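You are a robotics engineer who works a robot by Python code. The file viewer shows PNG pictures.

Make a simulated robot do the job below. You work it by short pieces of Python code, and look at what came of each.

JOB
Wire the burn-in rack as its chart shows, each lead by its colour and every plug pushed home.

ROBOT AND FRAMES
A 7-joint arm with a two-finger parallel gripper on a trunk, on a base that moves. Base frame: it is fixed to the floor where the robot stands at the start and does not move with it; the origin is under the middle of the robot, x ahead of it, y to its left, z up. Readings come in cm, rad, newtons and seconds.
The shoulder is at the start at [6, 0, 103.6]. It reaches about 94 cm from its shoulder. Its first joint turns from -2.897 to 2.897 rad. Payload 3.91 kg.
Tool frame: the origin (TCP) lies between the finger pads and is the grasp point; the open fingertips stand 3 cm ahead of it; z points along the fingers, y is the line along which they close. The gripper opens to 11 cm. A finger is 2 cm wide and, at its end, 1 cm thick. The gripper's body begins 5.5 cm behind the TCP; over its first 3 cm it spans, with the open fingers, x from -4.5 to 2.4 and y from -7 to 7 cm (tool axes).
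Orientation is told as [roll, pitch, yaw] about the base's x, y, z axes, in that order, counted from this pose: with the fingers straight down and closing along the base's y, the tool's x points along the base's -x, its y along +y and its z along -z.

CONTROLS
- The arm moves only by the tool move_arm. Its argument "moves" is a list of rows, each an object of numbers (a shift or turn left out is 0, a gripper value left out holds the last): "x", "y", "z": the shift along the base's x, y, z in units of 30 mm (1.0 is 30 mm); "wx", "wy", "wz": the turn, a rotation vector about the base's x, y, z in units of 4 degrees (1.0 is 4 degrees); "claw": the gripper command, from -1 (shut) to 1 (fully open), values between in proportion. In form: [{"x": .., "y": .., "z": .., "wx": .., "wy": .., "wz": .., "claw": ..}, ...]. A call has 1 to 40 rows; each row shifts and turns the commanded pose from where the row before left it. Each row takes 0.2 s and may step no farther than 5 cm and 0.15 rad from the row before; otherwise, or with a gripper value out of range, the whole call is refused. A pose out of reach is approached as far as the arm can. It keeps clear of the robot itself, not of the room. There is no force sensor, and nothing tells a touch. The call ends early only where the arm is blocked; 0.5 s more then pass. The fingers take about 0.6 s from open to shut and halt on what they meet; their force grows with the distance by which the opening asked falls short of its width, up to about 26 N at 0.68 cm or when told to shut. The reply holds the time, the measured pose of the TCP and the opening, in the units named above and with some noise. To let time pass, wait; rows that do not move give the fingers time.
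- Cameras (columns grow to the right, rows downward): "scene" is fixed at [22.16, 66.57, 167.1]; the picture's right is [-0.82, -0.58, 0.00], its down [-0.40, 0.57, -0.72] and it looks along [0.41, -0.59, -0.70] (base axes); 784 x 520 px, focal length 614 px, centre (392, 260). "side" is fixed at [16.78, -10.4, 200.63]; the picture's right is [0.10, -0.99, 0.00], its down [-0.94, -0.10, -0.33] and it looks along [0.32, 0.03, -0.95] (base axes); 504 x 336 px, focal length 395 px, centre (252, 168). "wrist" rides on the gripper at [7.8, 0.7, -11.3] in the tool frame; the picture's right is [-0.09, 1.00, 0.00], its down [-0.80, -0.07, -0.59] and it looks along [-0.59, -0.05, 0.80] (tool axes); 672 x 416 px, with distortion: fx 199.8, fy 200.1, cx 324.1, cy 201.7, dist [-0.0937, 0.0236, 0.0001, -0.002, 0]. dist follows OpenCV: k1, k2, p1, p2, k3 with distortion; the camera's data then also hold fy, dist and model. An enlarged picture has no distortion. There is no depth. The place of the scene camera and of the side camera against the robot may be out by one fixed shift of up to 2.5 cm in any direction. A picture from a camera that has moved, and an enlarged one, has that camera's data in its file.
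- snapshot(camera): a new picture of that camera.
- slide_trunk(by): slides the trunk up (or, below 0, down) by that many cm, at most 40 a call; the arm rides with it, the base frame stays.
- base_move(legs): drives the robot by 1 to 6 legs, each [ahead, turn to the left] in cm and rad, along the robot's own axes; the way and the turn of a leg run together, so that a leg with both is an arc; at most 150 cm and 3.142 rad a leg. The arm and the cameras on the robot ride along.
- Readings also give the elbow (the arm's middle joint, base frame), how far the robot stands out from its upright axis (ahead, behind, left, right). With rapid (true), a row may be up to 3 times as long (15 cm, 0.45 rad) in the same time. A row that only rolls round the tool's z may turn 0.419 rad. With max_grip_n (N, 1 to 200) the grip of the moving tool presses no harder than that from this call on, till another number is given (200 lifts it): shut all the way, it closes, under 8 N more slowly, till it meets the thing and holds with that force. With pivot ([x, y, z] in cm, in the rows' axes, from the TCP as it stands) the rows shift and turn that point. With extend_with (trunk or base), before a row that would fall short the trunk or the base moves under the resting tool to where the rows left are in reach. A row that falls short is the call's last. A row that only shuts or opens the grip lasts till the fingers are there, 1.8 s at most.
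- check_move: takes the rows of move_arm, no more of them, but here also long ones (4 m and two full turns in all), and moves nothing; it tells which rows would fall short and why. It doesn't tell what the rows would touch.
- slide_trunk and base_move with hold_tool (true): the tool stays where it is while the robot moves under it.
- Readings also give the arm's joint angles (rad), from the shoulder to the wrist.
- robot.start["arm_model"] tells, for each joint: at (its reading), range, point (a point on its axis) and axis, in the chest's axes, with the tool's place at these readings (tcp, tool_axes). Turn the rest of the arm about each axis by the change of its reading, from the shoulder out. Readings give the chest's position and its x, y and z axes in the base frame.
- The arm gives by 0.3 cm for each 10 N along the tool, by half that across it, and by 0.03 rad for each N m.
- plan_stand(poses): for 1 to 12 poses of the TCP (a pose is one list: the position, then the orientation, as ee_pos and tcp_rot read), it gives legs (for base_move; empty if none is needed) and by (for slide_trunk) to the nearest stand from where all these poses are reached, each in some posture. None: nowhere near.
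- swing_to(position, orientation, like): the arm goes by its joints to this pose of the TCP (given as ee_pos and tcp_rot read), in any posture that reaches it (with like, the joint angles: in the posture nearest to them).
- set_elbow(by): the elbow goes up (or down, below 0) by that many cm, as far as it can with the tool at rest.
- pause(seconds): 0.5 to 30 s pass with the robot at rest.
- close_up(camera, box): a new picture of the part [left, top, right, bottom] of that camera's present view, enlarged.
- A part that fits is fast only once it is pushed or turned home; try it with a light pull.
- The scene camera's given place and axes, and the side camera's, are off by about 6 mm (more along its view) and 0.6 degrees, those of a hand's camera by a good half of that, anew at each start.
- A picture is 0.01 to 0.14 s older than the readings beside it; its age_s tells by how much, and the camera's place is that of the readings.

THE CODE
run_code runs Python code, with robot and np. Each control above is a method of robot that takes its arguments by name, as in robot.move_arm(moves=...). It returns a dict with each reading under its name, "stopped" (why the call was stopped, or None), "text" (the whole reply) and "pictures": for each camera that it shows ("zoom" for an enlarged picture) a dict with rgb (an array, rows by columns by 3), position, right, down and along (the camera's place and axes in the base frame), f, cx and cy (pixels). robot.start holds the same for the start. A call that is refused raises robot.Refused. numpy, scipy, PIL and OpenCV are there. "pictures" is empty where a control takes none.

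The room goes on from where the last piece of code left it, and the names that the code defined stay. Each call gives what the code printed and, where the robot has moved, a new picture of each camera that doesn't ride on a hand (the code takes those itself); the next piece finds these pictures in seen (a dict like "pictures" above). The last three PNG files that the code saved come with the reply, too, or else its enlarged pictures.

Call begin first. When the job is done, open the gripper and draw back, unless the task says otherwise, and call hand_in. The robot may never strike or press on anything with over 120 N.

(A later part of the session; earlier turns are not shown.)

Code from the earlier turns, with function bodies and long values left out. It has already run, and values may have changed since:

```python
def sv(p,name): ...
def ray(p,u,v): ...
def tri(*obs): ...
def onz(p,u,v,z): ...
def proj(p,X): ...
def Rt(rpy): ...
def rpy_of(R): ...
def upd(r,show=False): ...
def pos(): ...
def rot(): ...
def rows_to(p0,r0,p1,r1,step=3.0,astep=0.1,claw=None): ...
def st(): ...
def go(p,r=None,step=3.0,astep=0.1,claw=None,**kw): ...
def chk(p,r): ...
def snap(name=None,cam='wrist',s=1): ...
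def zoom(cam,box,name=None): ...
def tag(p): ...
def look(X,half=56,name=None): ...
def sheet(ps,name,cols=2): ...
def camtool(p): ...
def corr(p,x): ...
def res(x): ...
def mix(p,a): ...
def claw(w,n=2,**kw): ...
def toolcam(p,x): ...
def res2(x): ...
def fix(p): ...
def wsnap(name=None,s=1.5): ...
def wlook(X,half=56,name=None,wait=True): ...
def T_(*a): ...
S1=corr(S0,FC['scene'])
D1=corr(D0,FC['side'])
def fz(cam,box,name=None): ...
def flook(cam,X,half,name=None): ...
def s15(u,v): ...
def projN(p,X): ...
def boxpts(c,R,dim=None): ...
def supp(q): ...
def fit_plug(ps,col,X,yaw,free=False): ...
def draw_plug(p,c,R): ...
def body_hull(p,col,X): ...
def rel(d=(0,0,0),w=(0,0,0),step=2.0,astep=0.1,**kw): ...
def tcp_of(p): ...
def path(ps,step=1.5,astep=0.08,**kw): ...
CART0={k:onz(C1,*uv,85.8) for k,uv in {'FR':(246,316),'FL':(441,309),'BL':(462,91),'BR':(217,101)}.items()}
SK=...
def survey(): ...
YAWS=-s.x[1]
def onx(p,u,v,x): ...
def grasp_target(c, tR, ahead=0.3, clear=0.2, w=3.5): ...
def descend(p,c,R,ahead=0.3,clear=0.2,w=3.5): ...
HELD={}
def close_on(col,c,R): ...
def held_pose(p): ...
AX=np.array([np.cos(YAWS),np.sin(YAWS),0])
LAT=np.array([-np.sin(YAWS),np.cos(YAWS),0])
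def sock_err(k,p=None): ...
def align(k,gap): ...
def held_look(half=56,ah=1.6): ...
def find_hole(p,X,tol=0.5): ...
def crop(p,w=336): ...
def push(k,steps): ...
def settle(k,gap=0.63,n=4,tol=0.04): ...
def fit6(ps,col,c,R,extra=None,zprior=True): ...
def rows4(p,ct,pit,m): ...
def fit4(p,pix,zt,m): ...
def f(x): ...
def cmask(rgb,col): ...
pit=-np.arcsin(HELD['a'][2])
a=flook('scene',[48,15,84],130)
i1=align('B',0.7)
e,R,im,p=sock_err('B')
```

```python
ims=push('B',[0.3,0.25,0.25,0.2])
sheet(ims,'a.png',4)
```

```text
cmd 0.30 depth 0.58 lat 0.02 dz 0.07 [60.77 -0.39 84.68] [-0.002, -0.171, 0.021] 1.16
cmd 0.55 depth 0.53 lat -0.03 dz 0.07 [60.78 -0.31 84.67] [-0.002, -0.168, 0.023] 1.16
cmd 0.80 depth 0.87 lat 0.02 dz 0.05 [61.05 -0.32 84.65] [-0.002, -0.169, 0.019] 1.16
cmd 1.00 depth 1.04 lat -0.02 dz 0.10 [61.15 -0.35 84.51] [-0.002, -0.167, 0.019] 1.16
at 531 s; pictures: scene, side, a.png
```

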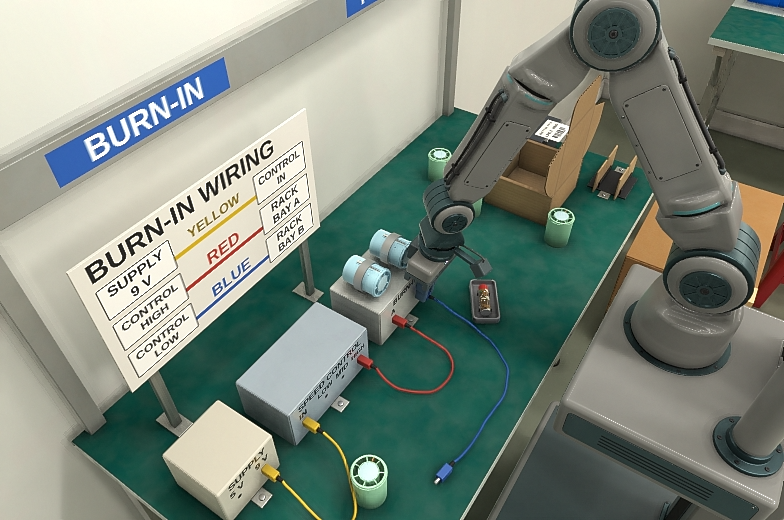

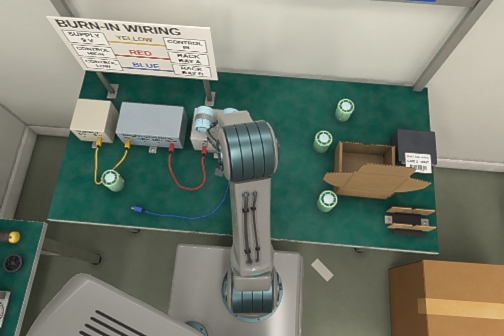

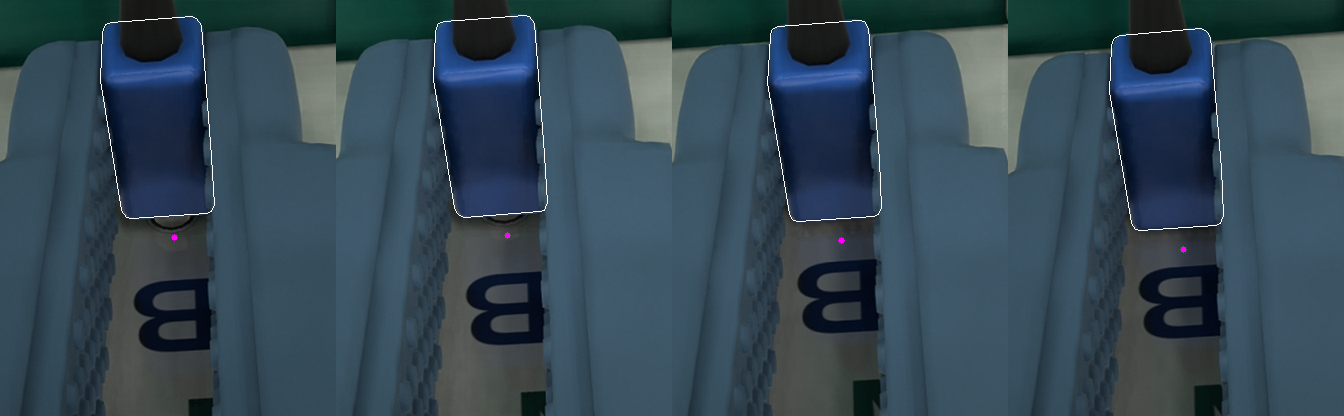

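```python
ims=push('B',[0.12,-0.76,0.64,-0.44])
claw(3,3)
o=rel([-1.7,0,9],step=1);assert not o['stopped']
claw(3.5,2)
X,e=tri((S1,445,471),(D1,139,209));print(X,e);X[2]=78.6
path([[50,12,96,0,-0.1,0.5],[X[0],X[1]+1,92,0,0,1.35]],step=2.5,astep=0.12)
Y1=wlook(X,56);c,R=fit_plug([Y1],'blue',X,1.35)
yaw=np.arctan2(R[1,0],R[0,0]);g=grasp_target(c,Rt([0,0,yaw]))
go(g+[0,0,2.7],[0,0,yaw],step=1.5)
Y2=wlook(c,56);c,R=fit_plug([Y2],'blue',c,yaw);fit6([Y1,Y2],'blue',c,R)
sheet([draw_plug(Y1,c,R),draw_plug(Y2,c,R)],'a.png');st()
```

```text
cmd 0.12 depth 1.04 lat -0.02 dz 0.11 [61.15 -0.35 84.51] [-0.002, -0.167, 0.019] 1.16
cmd -0.64 depth 1.00 lat -0.07 dz 0.18 [61.12 -0.36 84.48] [-0.001, -0.179, 0.022] 1.16
cmd 0.00 depth 0.95 lat -0.03 dz 0.15 [61.15 -0.35 84.51] [-0.003, -0.167, 0.021] 1.16
cmd -0.44 depth 0.95 lat -0.04 dz 0.11 [61.13 -0.36 84.49] [-0.001, -0.176, 0.021] 1.16
[41.01 25.69 78.35] [0.0, 0.0]
t 544.2 pos [40.81, 26.76, 91.74] rot [-0.001, -0.002, 1.349] w 3.48 q [-0.426, 0.525, 0.784, 2.047, -0.532, 0.777, 0.218] elb [38.74, -0.32, 135.03] base [14.83, -12.49, 0.032] chest [14.6, -12.22, 103.45]
plug [40.9 25.9 78.6] rpy [0.   0.   1.45] rms 0.48
plug [40.89 25.89 78.6 ] rpy [0.   0.   1.45] rms 0.57
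fit6 [40.9  25.93 78.56] [0.009, 0.0, 1.452] rms 0.6
t 546.7 pos [40.99, 25.5, 84.11] rot [0.001, 0.005, 1.457] w 3.48 q [-0.51, 0.656, 0.651, 2.11, -0.71, 0.607, 0.243] elb [41.36, 3.14, 131.65] base [14.83, -12.49, 0.032] chest [14.61, -12.21, 103.45]
at 547 s; pictures: scene, side, a.png
```

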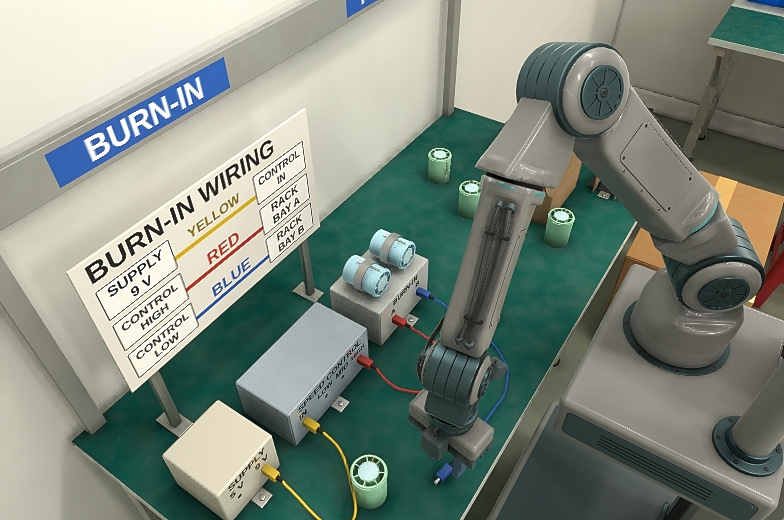

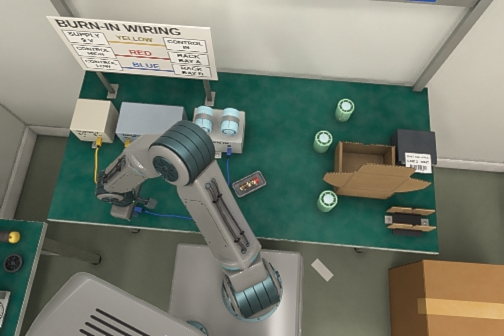

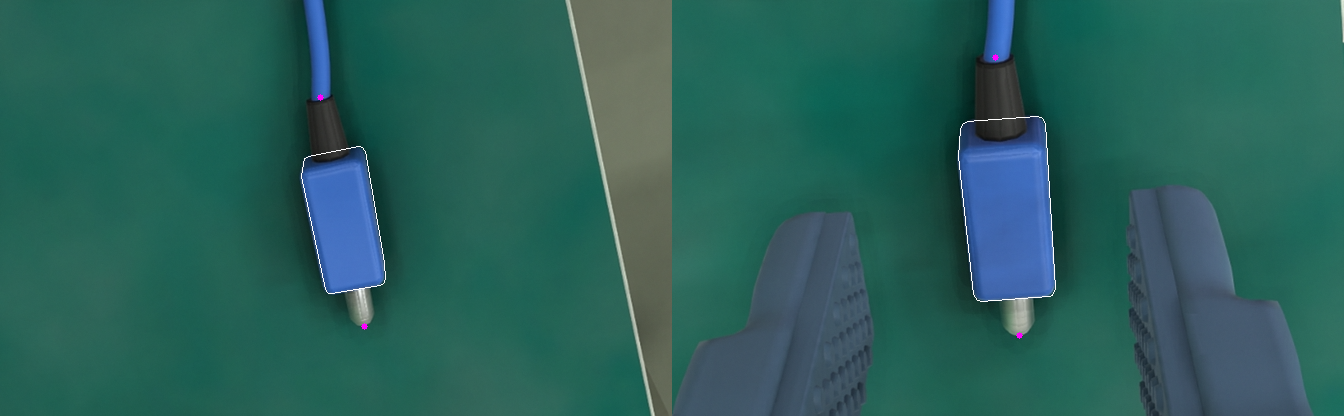

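```python
descend(Y2,c,R,ahead=0.35,clear=0.15)
p0=close_on('blue',c,R);HELD['c'][1]=-0.03
rel([0.3,-0.3,2.5],step=1)
p1=held_look(ah=0)
pit=-np.arcsin(HELD['a'][2])
path([[46,24.5,88,0,pit,1.0],[53,26,88,0,pit,0.5],[58.3,27,84.8,0,pit,YAWS]],step=0.8,astep=0.06)
upd(robot.pause(seconds=1))
i1=align('LOW',0.7);e,im=settle('LOW',tol=0.05);e,R,im,p=sock_err('LOW');st()
sheet([p0,draw_plug(p1,*held_pose(p1)),i1,im],'a.png')
```

```text
d [-0.1   0.04 -2.83] dyaw -0.008
t 548.5 pos [40.92, 25.46, 81.32] rot [-0.001, 0.004, 1.447] w 3.48 q [-0.564, 0.709, 0.583, 2.107, -0.763, 0.55, 0.298] elb [42.01, 4.88, 130.41] base [14.83, -12.49, 0.032] chest [14.6, -12.21, 103.45]
plug [40.93 25.86 78.6 ] rpy [0.   0.   1.45] rms 0.61
in tool [-0.36  0.02  2.74] [-1.  0. -0.]
t 550.1 pos [40.91, 25.49, 81.31] rot [0.001, 0.004, 1.447] w 1.21 q [-0.564, 0.71, 0.585, 2.107, -0.763, 0.55, 0.3] elb [42.38, 4.77, 130.08] base [14.83, -12.49, 0.032] chest [14.61, -12.21, 103.45]
t 557.5 pos [58.35, 26.9, 84.89] rot [-0.004, -0.001, 0.015] w 1.21 q [-0.534, 0.757, 0.332, 1.689, -0.337, 0.752, 1.047] elb [44.43, 4.64, 128.31] base [14.83, -12.49, 0.032] chest [14.62, -12.21, 103.35]
LOW seen-map [-0.01 -0.06 -0.  ] gap 1.57 lat 0.058 dz -0.197 axis [1.   0.02 0.01]
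LOW seen-map [-0.05  0.05 -0.05] gap 0.71 lat -0.008 dz -0.022 axis [1.   0.02 0.01]
LOW seen-map [-0.05  0.05 -0.05] gap 0.72 lat -0.009 dz -0.026 axis [1.   0.02 0.01]
t 560.8 pos [59.1, 27.02, 84.46] rot [-0.004, -0.002, 0.016] w 1.21 q [-0.527, 0.775, 0.33, 1.663, -0.339, 0.763, 1.033] elb [44.78, 4.66, 127.91] base [14.83, -12.49, 0.032] chest [14.62, -12.21, 103.35]
at 561 s; pictures: scene, side, a.png
```

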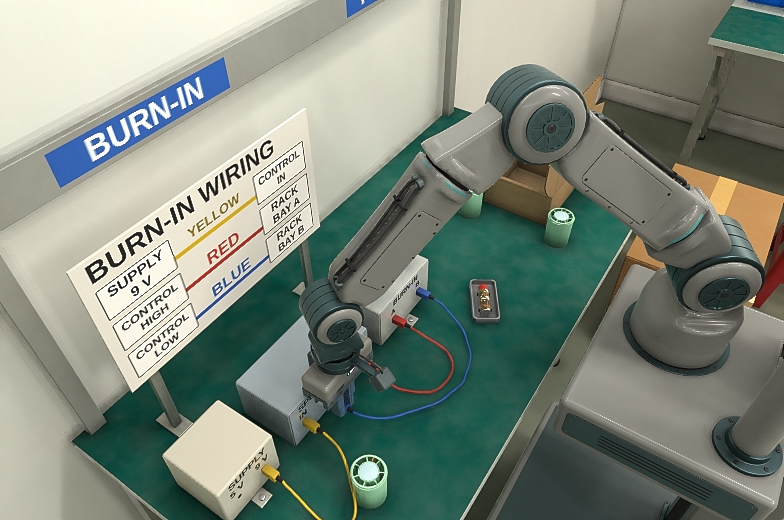

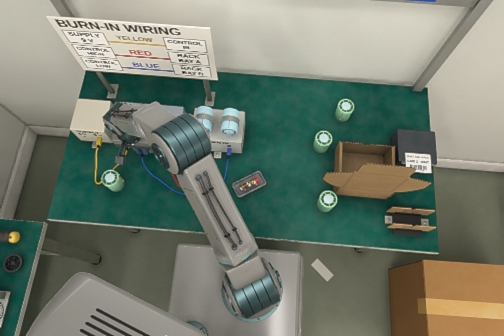

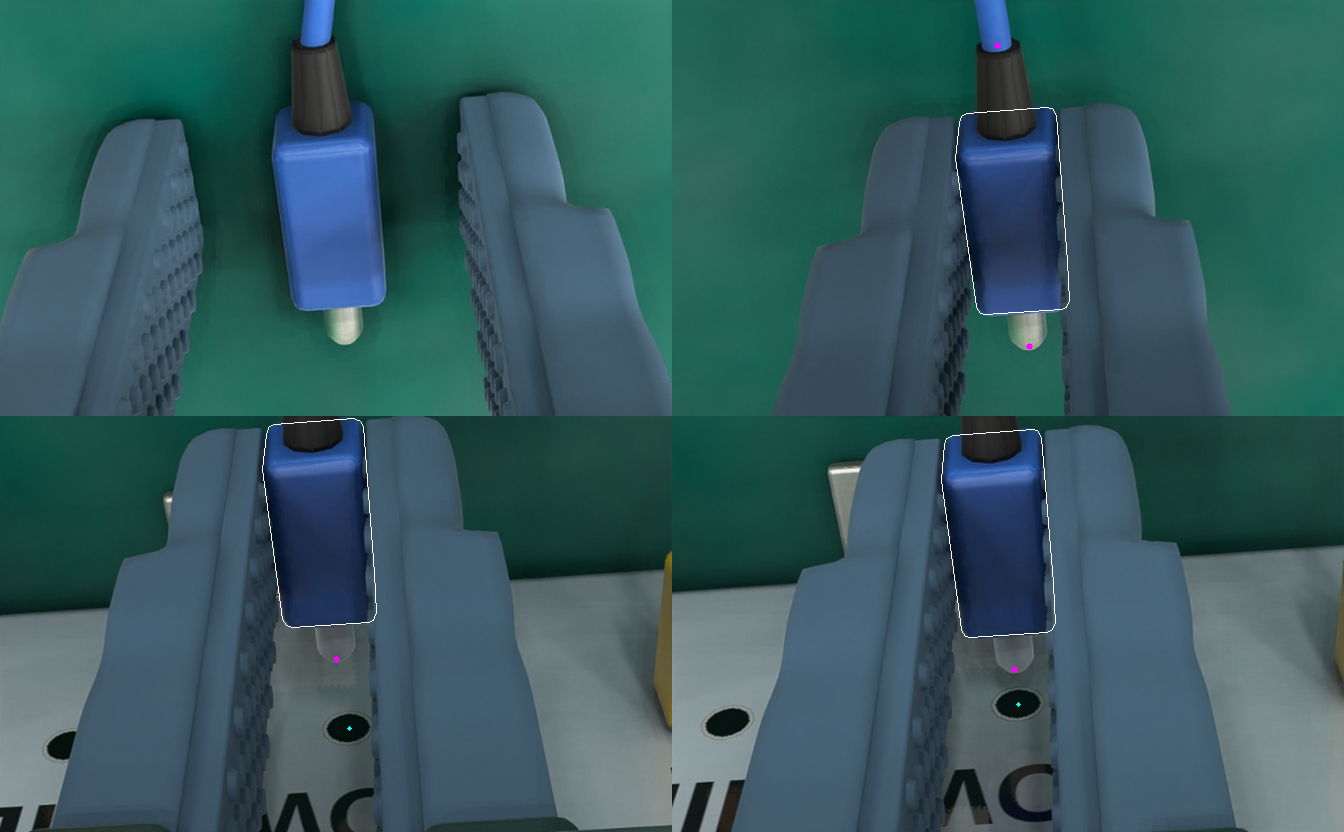

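```python
ims=push('LOW',[e@AX-0.08,0.3,0.3,0.25])
sheet(ims,'a.png',4)
```

```text
cmd 0.64 depth -0.08 lat 0.07 dz 0.01 [59.84 26.98 84.55] [-0.004, -0.002, 0.016] 1.21
cmd 0.94 depth 0.18 lat 0.00 dz 0.02 [60.03 27.03 84.59] [-0.007, 0.005, 0.023] 1.21
cmd 1.24 depth 0.35 lat 0.03 dz 0.09 [60.2  26.99 84.55] [-0.009, 0.01, 0.024] 1.21
cmd 1.49 depth 0.44 lat -0.04 dz 0.06 [60.32 27.01 84.63] [-0.007, 0.01, 0.028] 1.21
at 566 s; pictures: scene, side, a.png
```

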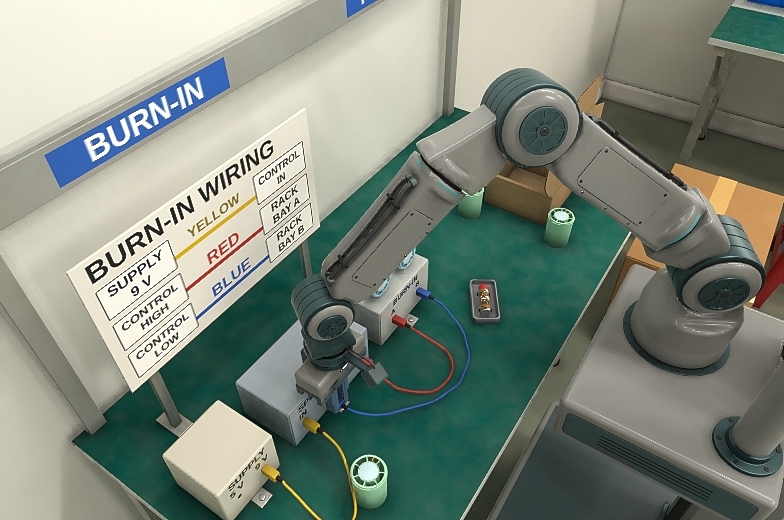

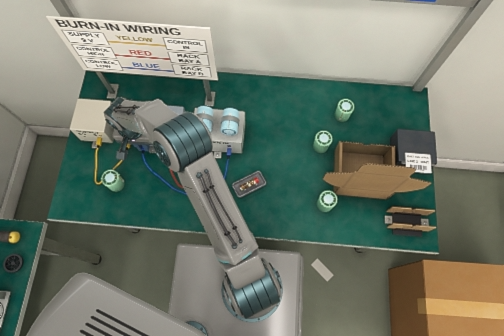

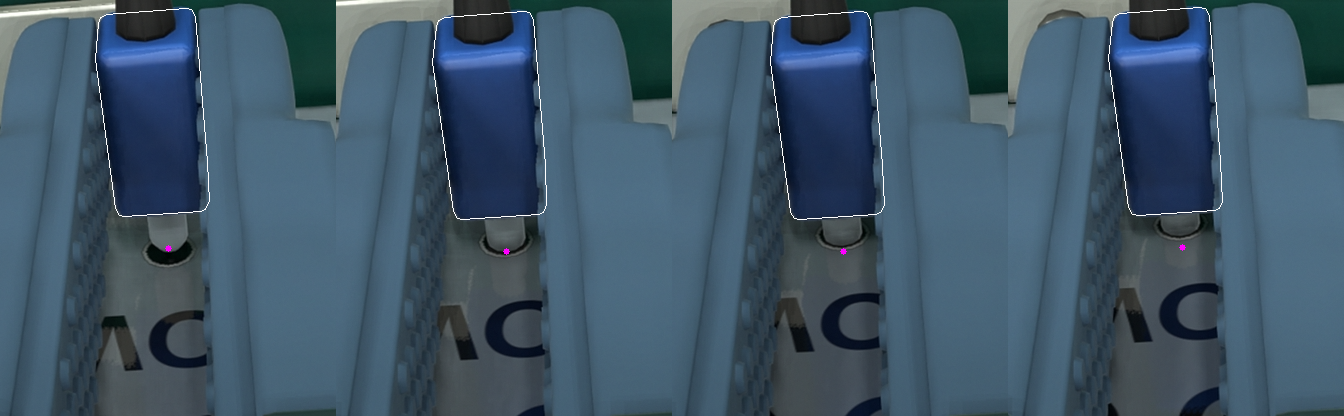

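```python
ims=push('LOW',[0.25,0.25,0.2,0.15])
sheet(ims,'a.png',4)
```

```text
cmd 0.25 depth 0.51 lat 0.11 dz 0.14 [60.44 26.8  84.56] [-0.008, 0.013, 0.025] 1.21
cmd 0.50 depth 0.89 lat 0.07 dz 0.10 [60.78 26.96 84.56] [-0.004, 0.012, 0.025] 1.21
cmd 0.70 depth 1.06 lat 0.04 dz 0.07 [60.89 26.99 84.59] [-0.005, 0.013, 0.026] 1.21
cmd 0.85 depth 1.01 lat 0.03 dz 0.11 [60.89 27.   84.6 ] [-0.009, 0.015, 0.024] 1.21
at 571 s; pictures: scene, side, a.png
```

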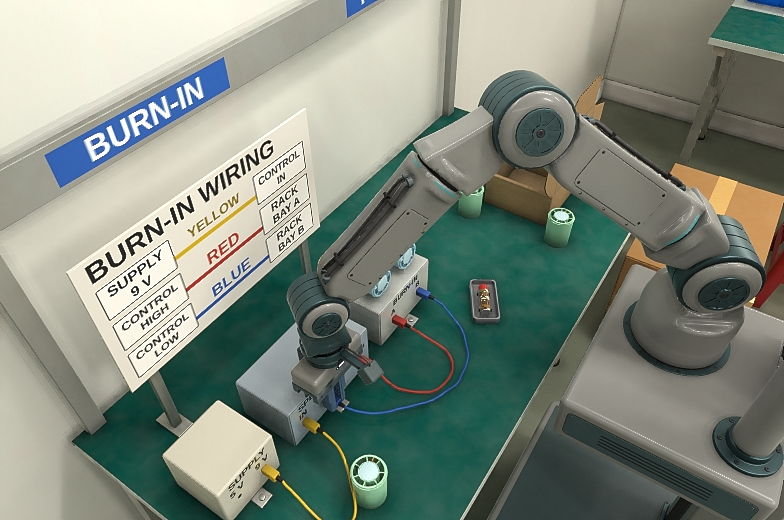

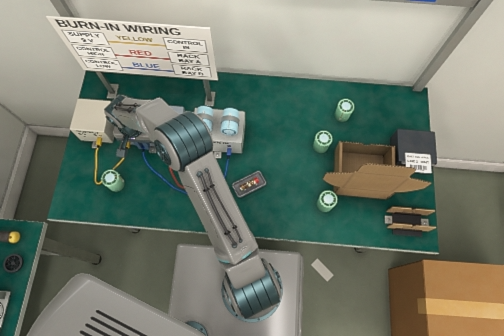

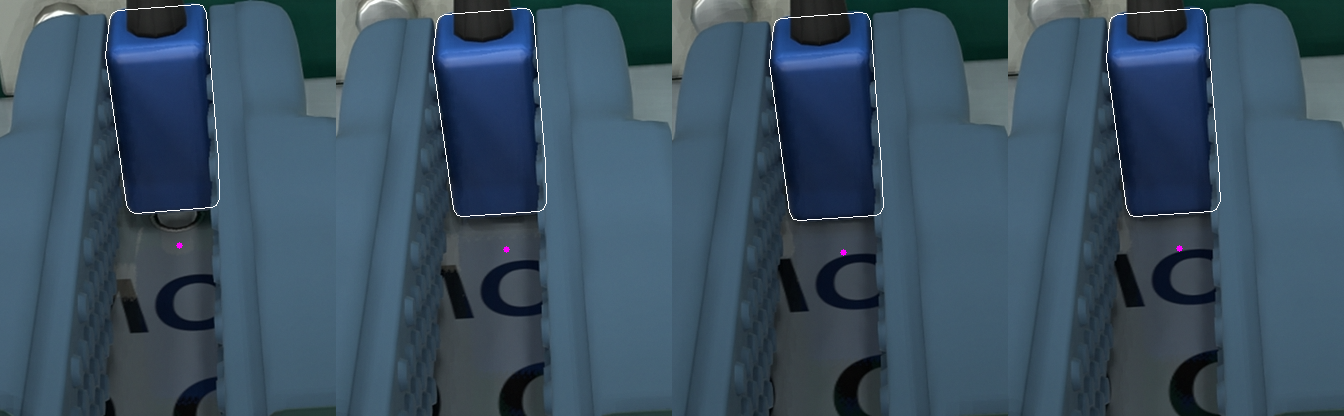

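```python
ims=push('LOW',[-0.78,0.66,-0.46])
claw(3,3)
o=rel([-0.5,0,14.5],step=1.5);assert not o['stopped']
INS=[]
for ks in [['IN','LOW'],['HIGH'],['A'],['B']]:
    y=np.mean([SK[k][1] for k in ks]);o=go([68.5,y-0.8,99],[0,0,0.02],step=2);assert not o['stopped']
    for k in ks: INS.append(wlook(SK[k]+[-1.3,0,0],50))
path([[55,12,104,0]],step=2.5)
LO=wlook([52,14,78],150,'b.png')
sheet([crop(p,268) for p in INS],'a.png',5)
```

```text
cmd -0.78 depth 0.96 lat 0.06 dz 0.06 [60.86 26.97 84.57] [0.001, 0.003, 0.024] 1.21
cmd -0.12 depth 0.99 lat 0.05 dz 0.11 [60.89 26.99 84.59] [-0.004, 0.015, 0.024] 1.21
cmd -0.58 depth 1.02 lat 0.00 dz 0.11 [60.88 26.99 84.58] [-0.003, 0.007, 0.022] 1.21
t 590.1 pos [55.15, 12.05, 104.11] rot [0.002, 0.001, 0.002] w 2.99 q [-0.152, 0.195, 0.478, 1.96, -0.105, 1.009, 0.71] elb [30.71, -8.43, 140.09] base [14.83, -12.49, 0.032] chest [14.61, -12.24, 103.42]
at 591 s; pictures: scene, side, b.png, a.png
```

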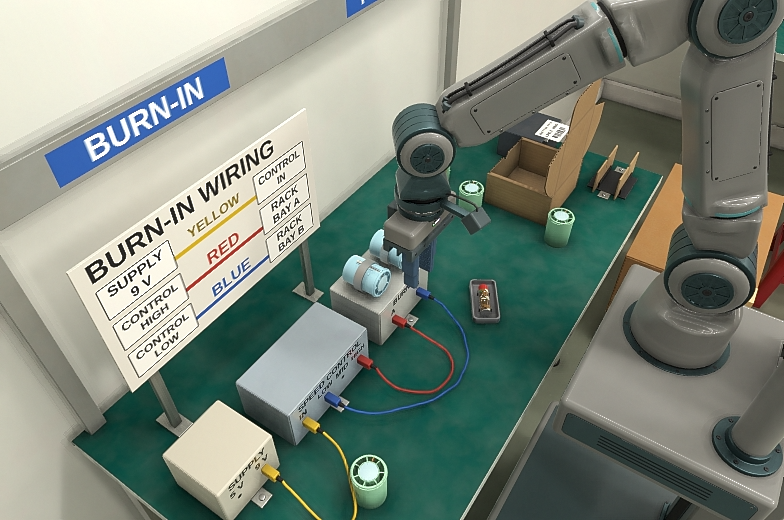

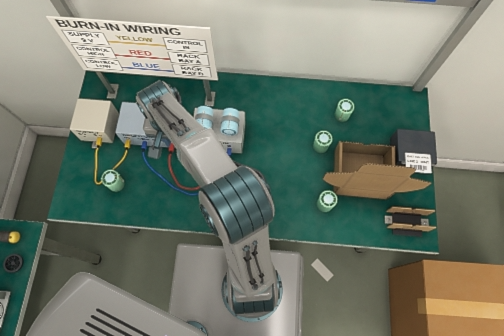

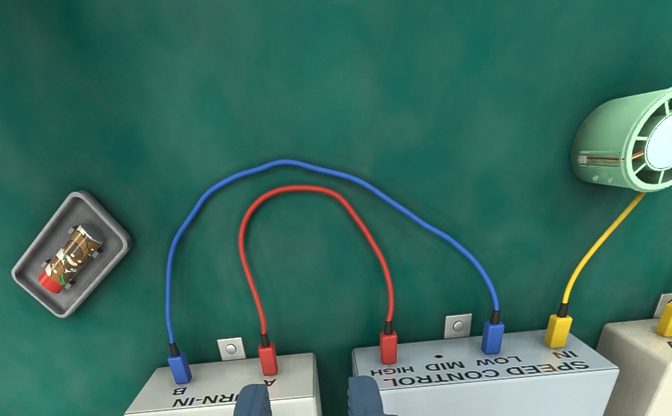

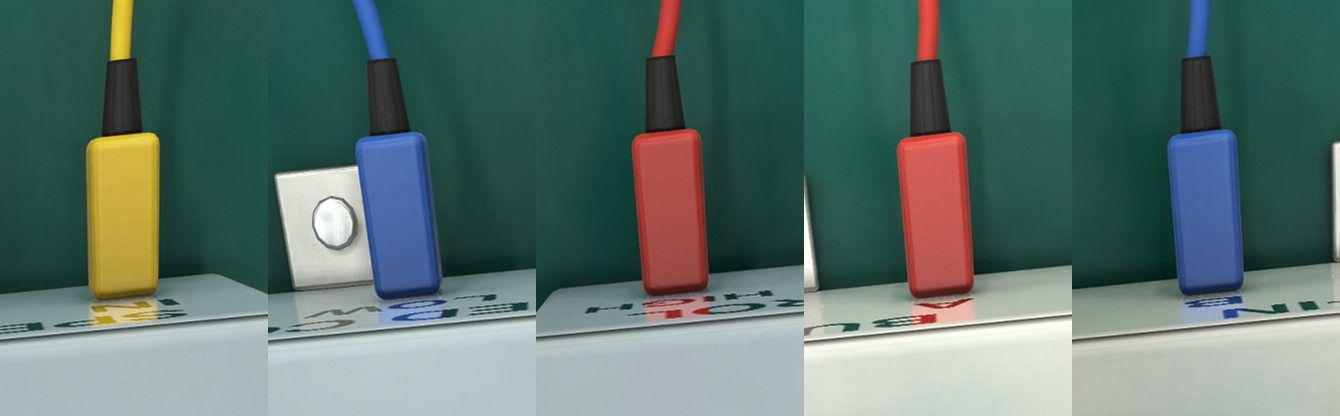

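```python
print('apexes',onz(LO,283,162,78.2),onz(LO,300,187,78.2))
path([[58,0,117,0.3]],step=3)
upd(robot.base_move(legs=[[-9,0]]));st()
claw(6,2)
path([[52,-20,117,1.0],[52.7,-43,115,1.58]],step=2.5,astep=0.1)
C3=wlook([52.7,-43,105],130)
sheet([C3,flook('scene',[53,-43,103],100)['rgb'][60:476,:672]],'a.png')
```

```text
apexes [47.62 10.58 78.2 ] [49.29 11.68 78.2 ]
t 592.2 pos [57.84, -0.06, 117.17] rot [0.001, -0.007, 0.3] w 2.99 q [0.073, 0.002, 0.351, 1.784, 0.002, 1.349, 0.009] elb [24.14, -11.15, 141.22] base [14.83, -12.49, 0.032] chest [14.58, -12.23, 103.42]
t 593.8 pos [48.89, -0.29, 117.18] rot [-0.004, -0.002, 0.302] w 2.99 q [0.072, 0.005, 0.354, 1.778, -0.005, 1.356, 0.016] elb [15.31, -11.3, 141.15] base [6.04, -12.23, 0.03] chest [5.82, -12.58, 103.39]
t 598.7 pos [52.86, -43.18, 114.92] rot [-0.002, -0.002, 1.583] w 5.97 q [0.651, 0.34, -0.037, 1.41, 0.016, 1.391, -2.239] elb [24.97, -22.02, 137.94] base [6.03, -12.23, 0.03] chest [5.83, -12.59, 103.39]
at 599 s; pictures: scene, side, a.png
```

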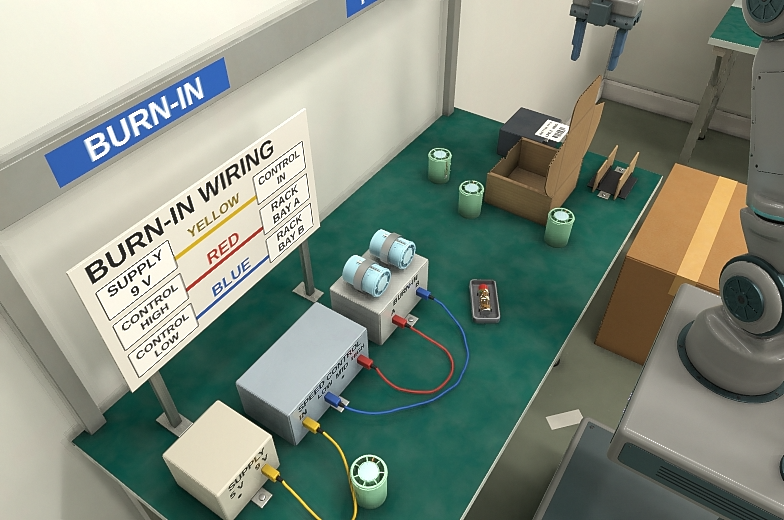

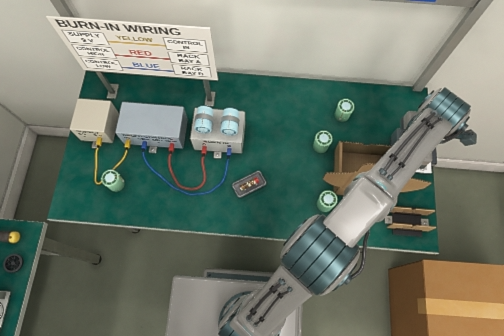

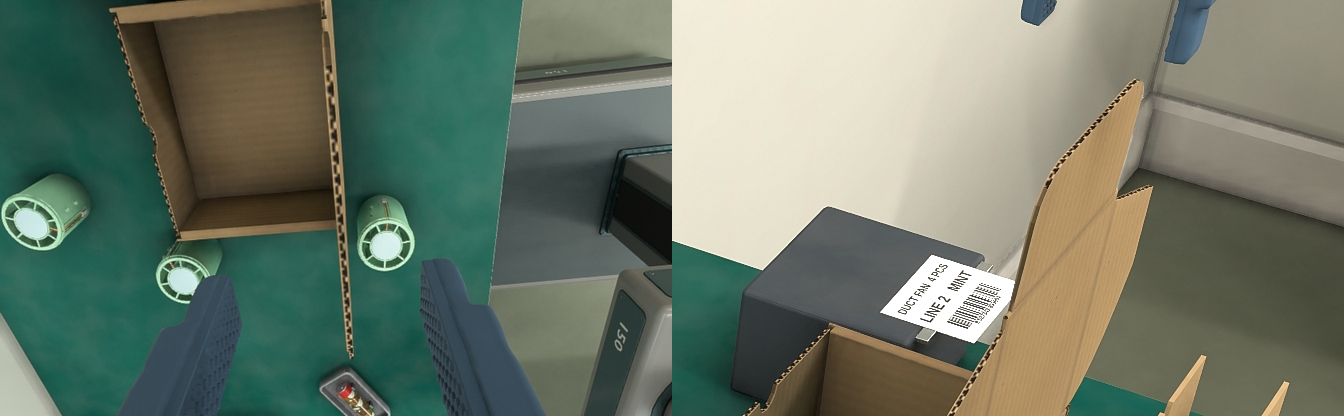

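```python
a=onz(C3,329,70,106.3);b=onz(C3,349,350,106.3);m=(a+b)/2;yaw=np.arctan2(b[1]-a[1],b[0]-a[0]);print(a,b,yaw)
go([m[0],m[1],110],[0,0,yaw],step=1.5)
o=go([m[0],m[1],102.8],[0,0,yaw],step=1);st();assert not o['stopped']
claw(1.5,2);claw(0,4);st()
GR2=(pos(),rot())
rel([0,0,2],step=0.5);rel([0,0,10.5],step=1);st()
C6=wlook([58,-43,85],170);Sz=flook('scene',[58,-43,92],100);Dz=flook('side',[58,-43,92],70)
sheet([C6,Sz['rgb'][60:476,:672]],'a.png');sv(Dz,'b.png')
```

```text
[ 52.42 -48.96 106.3 ] [ 52.39 -36.55 106.3 ] 1.572956285823791
t 602.5 pos [52.45, -42.66, 102.82] rot [-0.002, -0.002, 1.573] w 5.97 q [0.651, 0.398, -0.031, 1.677, 0.016, 1.066, -2.227] elb [26.66, -23.38, 137.04] base [6.03, -12.23, 0.03] chest [5.83, -12.59, 103.39]
t 604.6 pos [52.37, -42.61, 102.88] rot [-0.002, -0.002, 1.573] w 0.25 q [0.651, 0.396, -0.031, 1.679, 0.016, 1.065, -2.229] elb [26.68, -23.05, 136.95] base [6.03, -12.23, 0.03] chest [5.82, -12.59, 103.39]
t 608.5 pos [52.33, -42.73, 115.19] rot [0.0, -0.002, 1.573] w 0.25 q [0.656, 0.323, -0.03, 1.428, 0.01, 1.393, -2.225] elb [24.33, -21.64, 138.29] base [6.03, -12.23, 0.03] chest [5.82, -12.6, 103.39]
at 609 s; pictures: scene, side, a.png, b.png
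```

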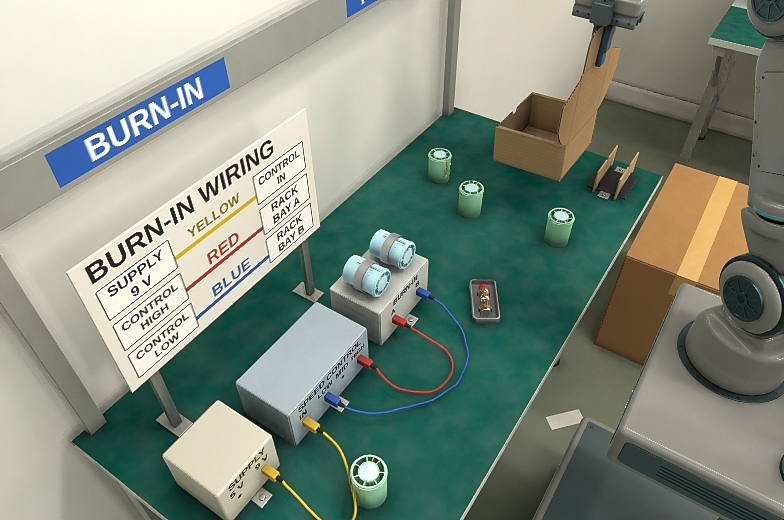

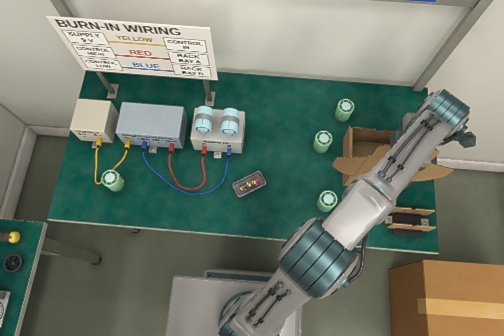

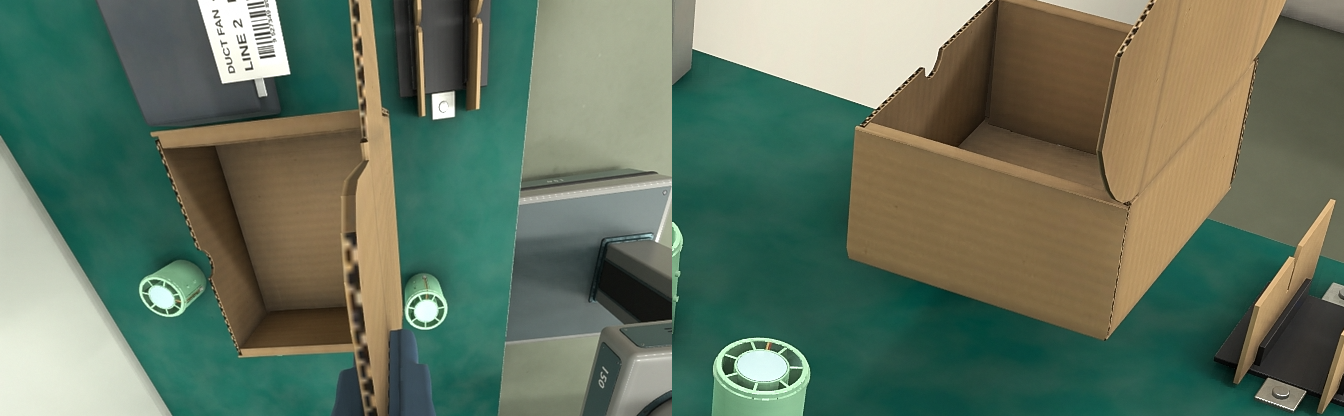

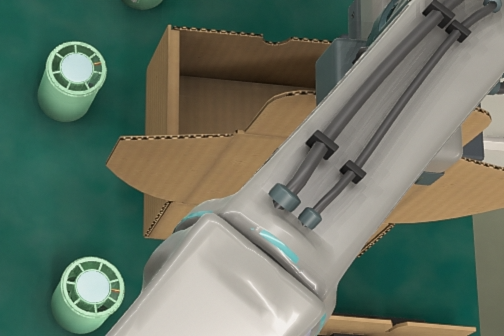

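```python
print('FLtop',tri((C6,239,356),(Sz,184,186),(Dz,167,25)))
print('BLbot',tri((Sz,435,399),(Dz,144,237)))
print('BRtop',tri((Sz,585,119),(C6,387,112)))
path([[46,-20,115,-0.02,0,1.56],[38,4,115,-0.03,0,1.53],[31.5,15.6,115,-0.03,0,1.513]],step=1.6)
path([[31.5,15.6,105]],step=1)
C6=wlook([42,13,80],170);Sz=flook('scene',[42,15,84],130);Dz=flook('side',[42,15,84],80)
sheet([C6,Sz['rgb'][60:476,:672]],'a.png');sv(Dz,'b.png')
```

```text
FLtop (array([ 66.99, -34.76,  97.68]), [0.09, 0.09, 0.15])
BLbot (array([ 51.72, -34.93,  90.36]), [0.08, 0.08])
BRtop (array([ 51.84, -51.42,  98.46]), [0.08, 0.08])
t 617.4 pos [31.6, 15.51, 115.23] rot [-0.035, -0.01, 1.509] w 0.25 q [0.147, -0.237, 0.915, 1.976, 0.175, 1.286, -0.768] elb [5.62, -8.77, 140.87] base [6.03, -12.23, 0.03] chest [5.82, -12.58, 103.34]
t 620.0 pos [31.46, 15.6, 104.81] rot [-0.034, -0.008, 1.51] w 0.25 q [0.145, -0.08, 1.038, 2.192, 0.056, 0.963, -0.614] elb [11.21, -9.09, 141.44] base [6.03, -12.23, 0.03] chest [5.84, -12.57, 103.34]
at 621 s; pictures: scene, side, a.png, b.png
```

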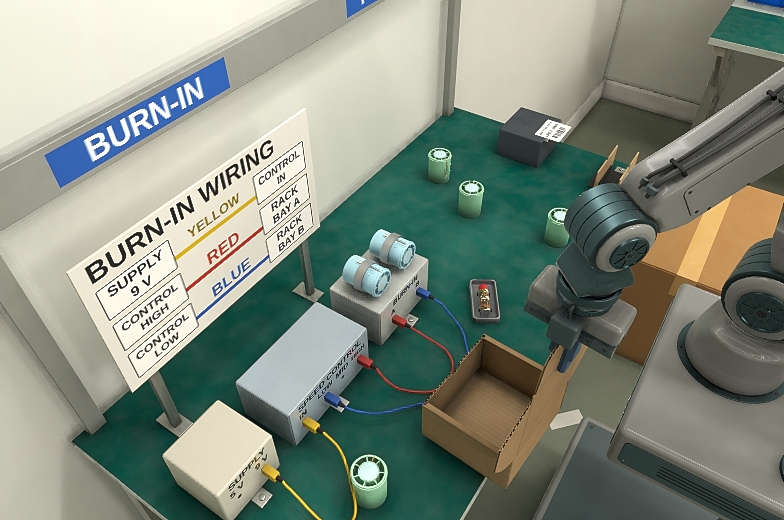

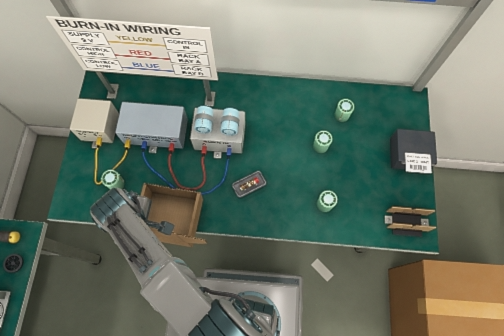

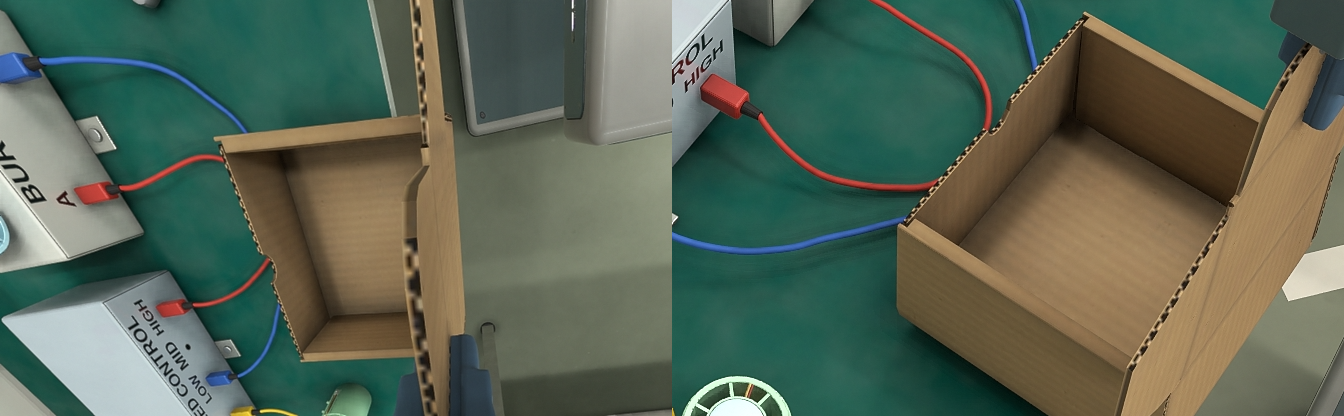

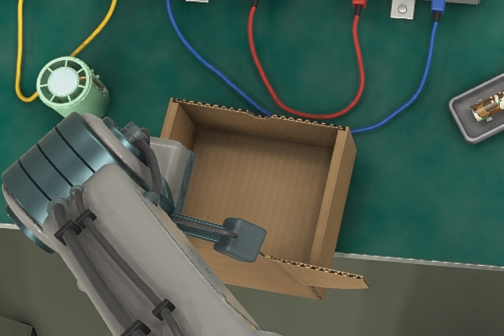

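```python
print('FLtop',tri((C6,302,361),(Sz,226,286),(Dz,171,98)));print('FRtop',tri((C6,215,138),(Sz,414,73),(Dz,349,128)));print(CART0)
rel([-0.4,-0.4,102.95-pos()[2]],[-0.006,0,0.003],step=0.4);st()
rel([4,0,0],step=0.3);st()
Sz=flook('scene',[50,15,82],130);Dz=flook('side',[50,15,82],80,'b.png');sv(Sz,'a.png')
```

```text
FLtop (array([47.08, 22.96, 87.38]), [0.04, 0.04, 0.02])
FRtop (array([46.08,  5.96, 87.16]), [0.11, 0.08, 0.06])
{'FR': array([56.31,  5.77, 85.8 ]), 'FL': array([57.1 , 22.75, 85.8 ]), 'BL': array([42.51, 23.45, 85.8 ]), 'BR': array([41.63,  6.68, 85.8 ])}
t 621.9 pos [31.08, 15.39, 103.0] rot [-0.031, 0.002, 1.508] w 0.25 q [0.138, -0.042, 1.061, 2.232, 0.01, 0.915, -0.559] elb [12.39, -9.1, 141.23] base [6.03, -12.23, 0.03] chest [5.84, -12.57, 103.34]
t 625.0 pos [35.28, 15.31, 103.02] rot [-0.031, 0.002, 1.511] w 0.25 q [0.143, 0.08, 1.033, 2.162, -0.119, 0.927, -0.52] elb [17.75, -9.35, 140.88] base [6.03, -12.23, 0.03] chest [5.81, -12.58, 103.34]
at 625 s; pictures: scene, side, b.png, a.png
```

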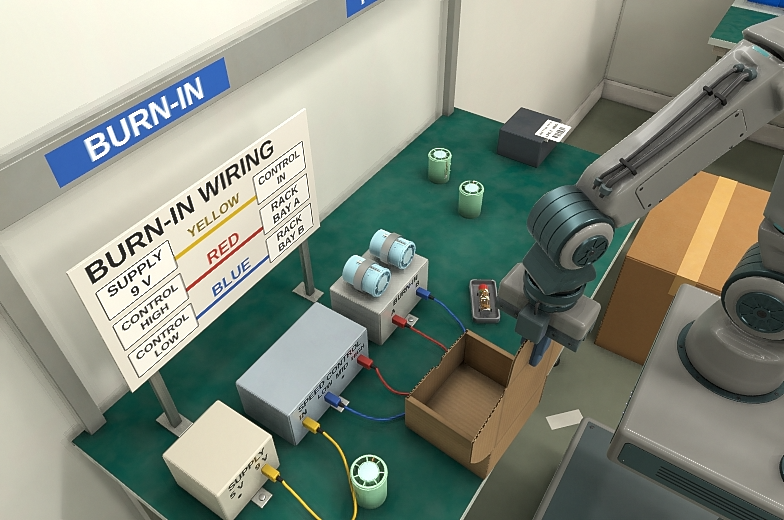

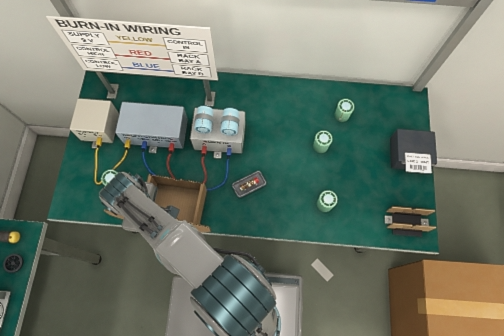

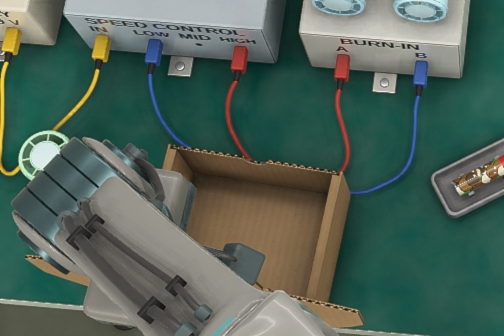

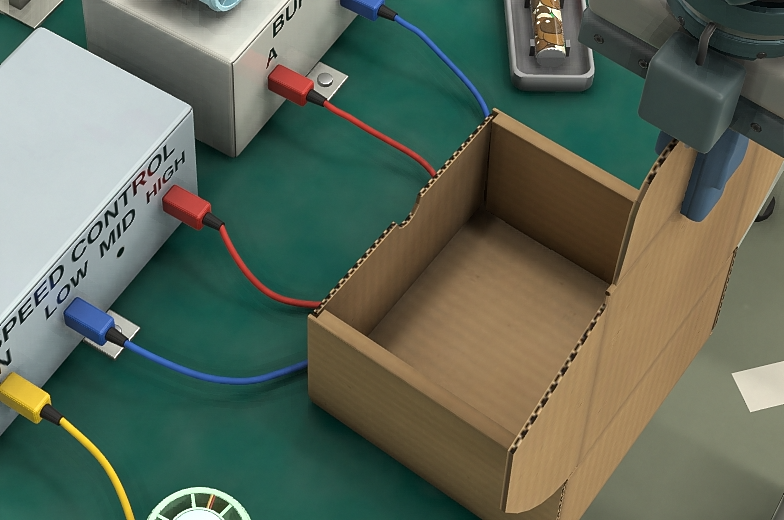

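```python
rel([2,0,0],step=0.25);st()
Dz0=flook('side',[52,15,82],80)
rel([1.8,-0.1,0],step=0.2);st()
Sz=flook('scene',[52,15,82],130);Dz=flook('side',[52,15,82],80);sv(Sz,'a.png');sheet([Dz0,Dz],'b.png')
C8=wlook([52,13,82],170,'c.png')
```

```text
t 627.0 pos [37.13, 15.4, 103.02] rot [-0.029, 0.004, 1.511] w 0.25 q [0.182, 0.148, 1.066, 2.126, -0.19, 0.941, -0.487] elb [19.63, -10.08, 141.08] base [6.03, -12.23, 0.03] chest [5.82, -12.58, 103.44]
t 629.4 pos [38.74, 15.14, 102.96] rot [-0.031, 0.005, 1.51] w 0.25 q [0.175, 0.187, 1.042, 2.094, -0.23, 0.951, -0.485] elb [21.14, -10.27, 140.27] base [6.03, -12.23, 0.03] chest [5.8, -12.58, 103.44]
at 630 s; pictures: scene, side, a.png, b.png, c.png
```

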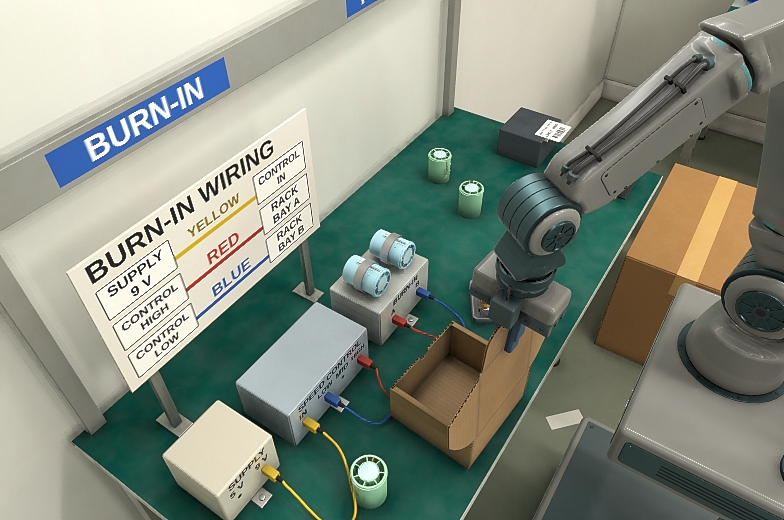

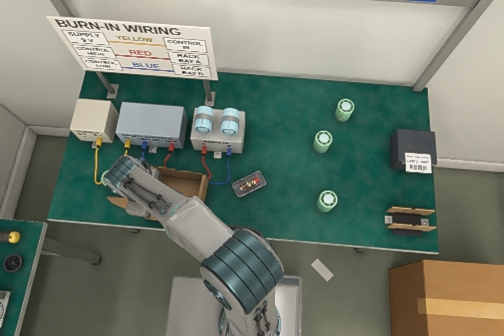

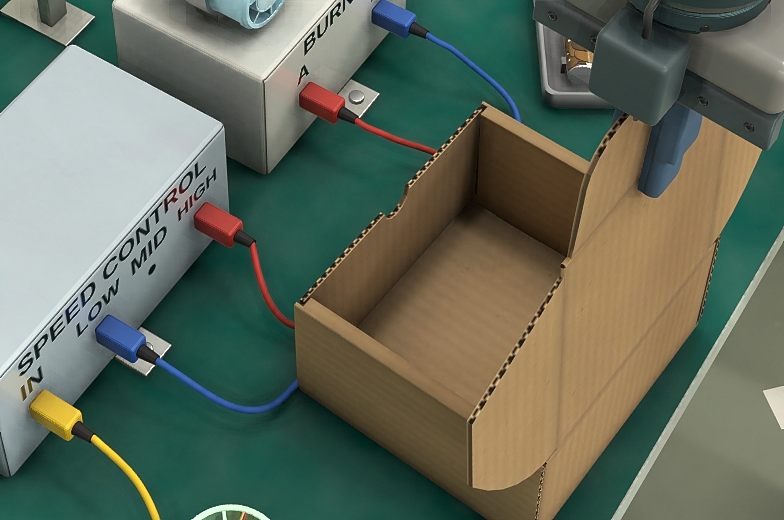

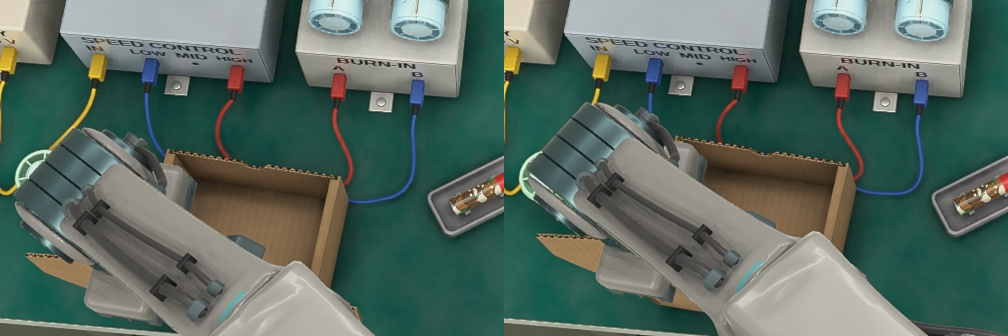

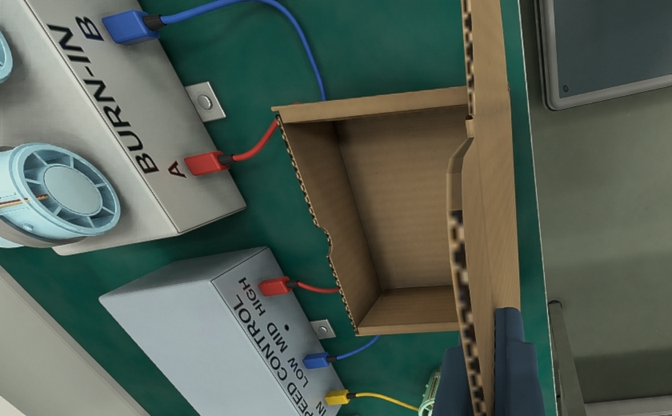

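```python
print('FLtop',tri((C8,356,334),(Sz,297,305)),'FRtop',tri((C8,272,108),(Sz,484,102)))
rel([0.4,0,-0.12],[0,0.02,0],step=0.2);st()
claw(2.0,3);upd(robot.pause(seconds=2))
s1=flook('scene',[52,15,82],130)
claw(5,3);upd(robot.pause(seconds=4))
s2=flook('scene',[52,15,82],130)
sheet([s1,s2],'a.png');print(np.abs(s1['rgb'].astype(int)-s2['rgb']).mean())
```

```text
FLtop (array([53.23, 22.26, 85.64]), [0.09, 0.09]) FRtop (array([52.27,  5.37, 85.71]), [0.08, 0.08])
t 630.8 pos [39.4, 15.26, 102.96] rot [-0.009, 0.004, 1.511] w 0.25 q [0.173, 0.213, 1.035, 2.075, -0.234, 0.967, -0.49] elb [22.05, -10.47, 139.95] base [6.03, -12.23, 0.03] chest [5.83, -12.58, 103.44]
2.841104133961277
at 639 s; pictures: scene, side, a.png
```

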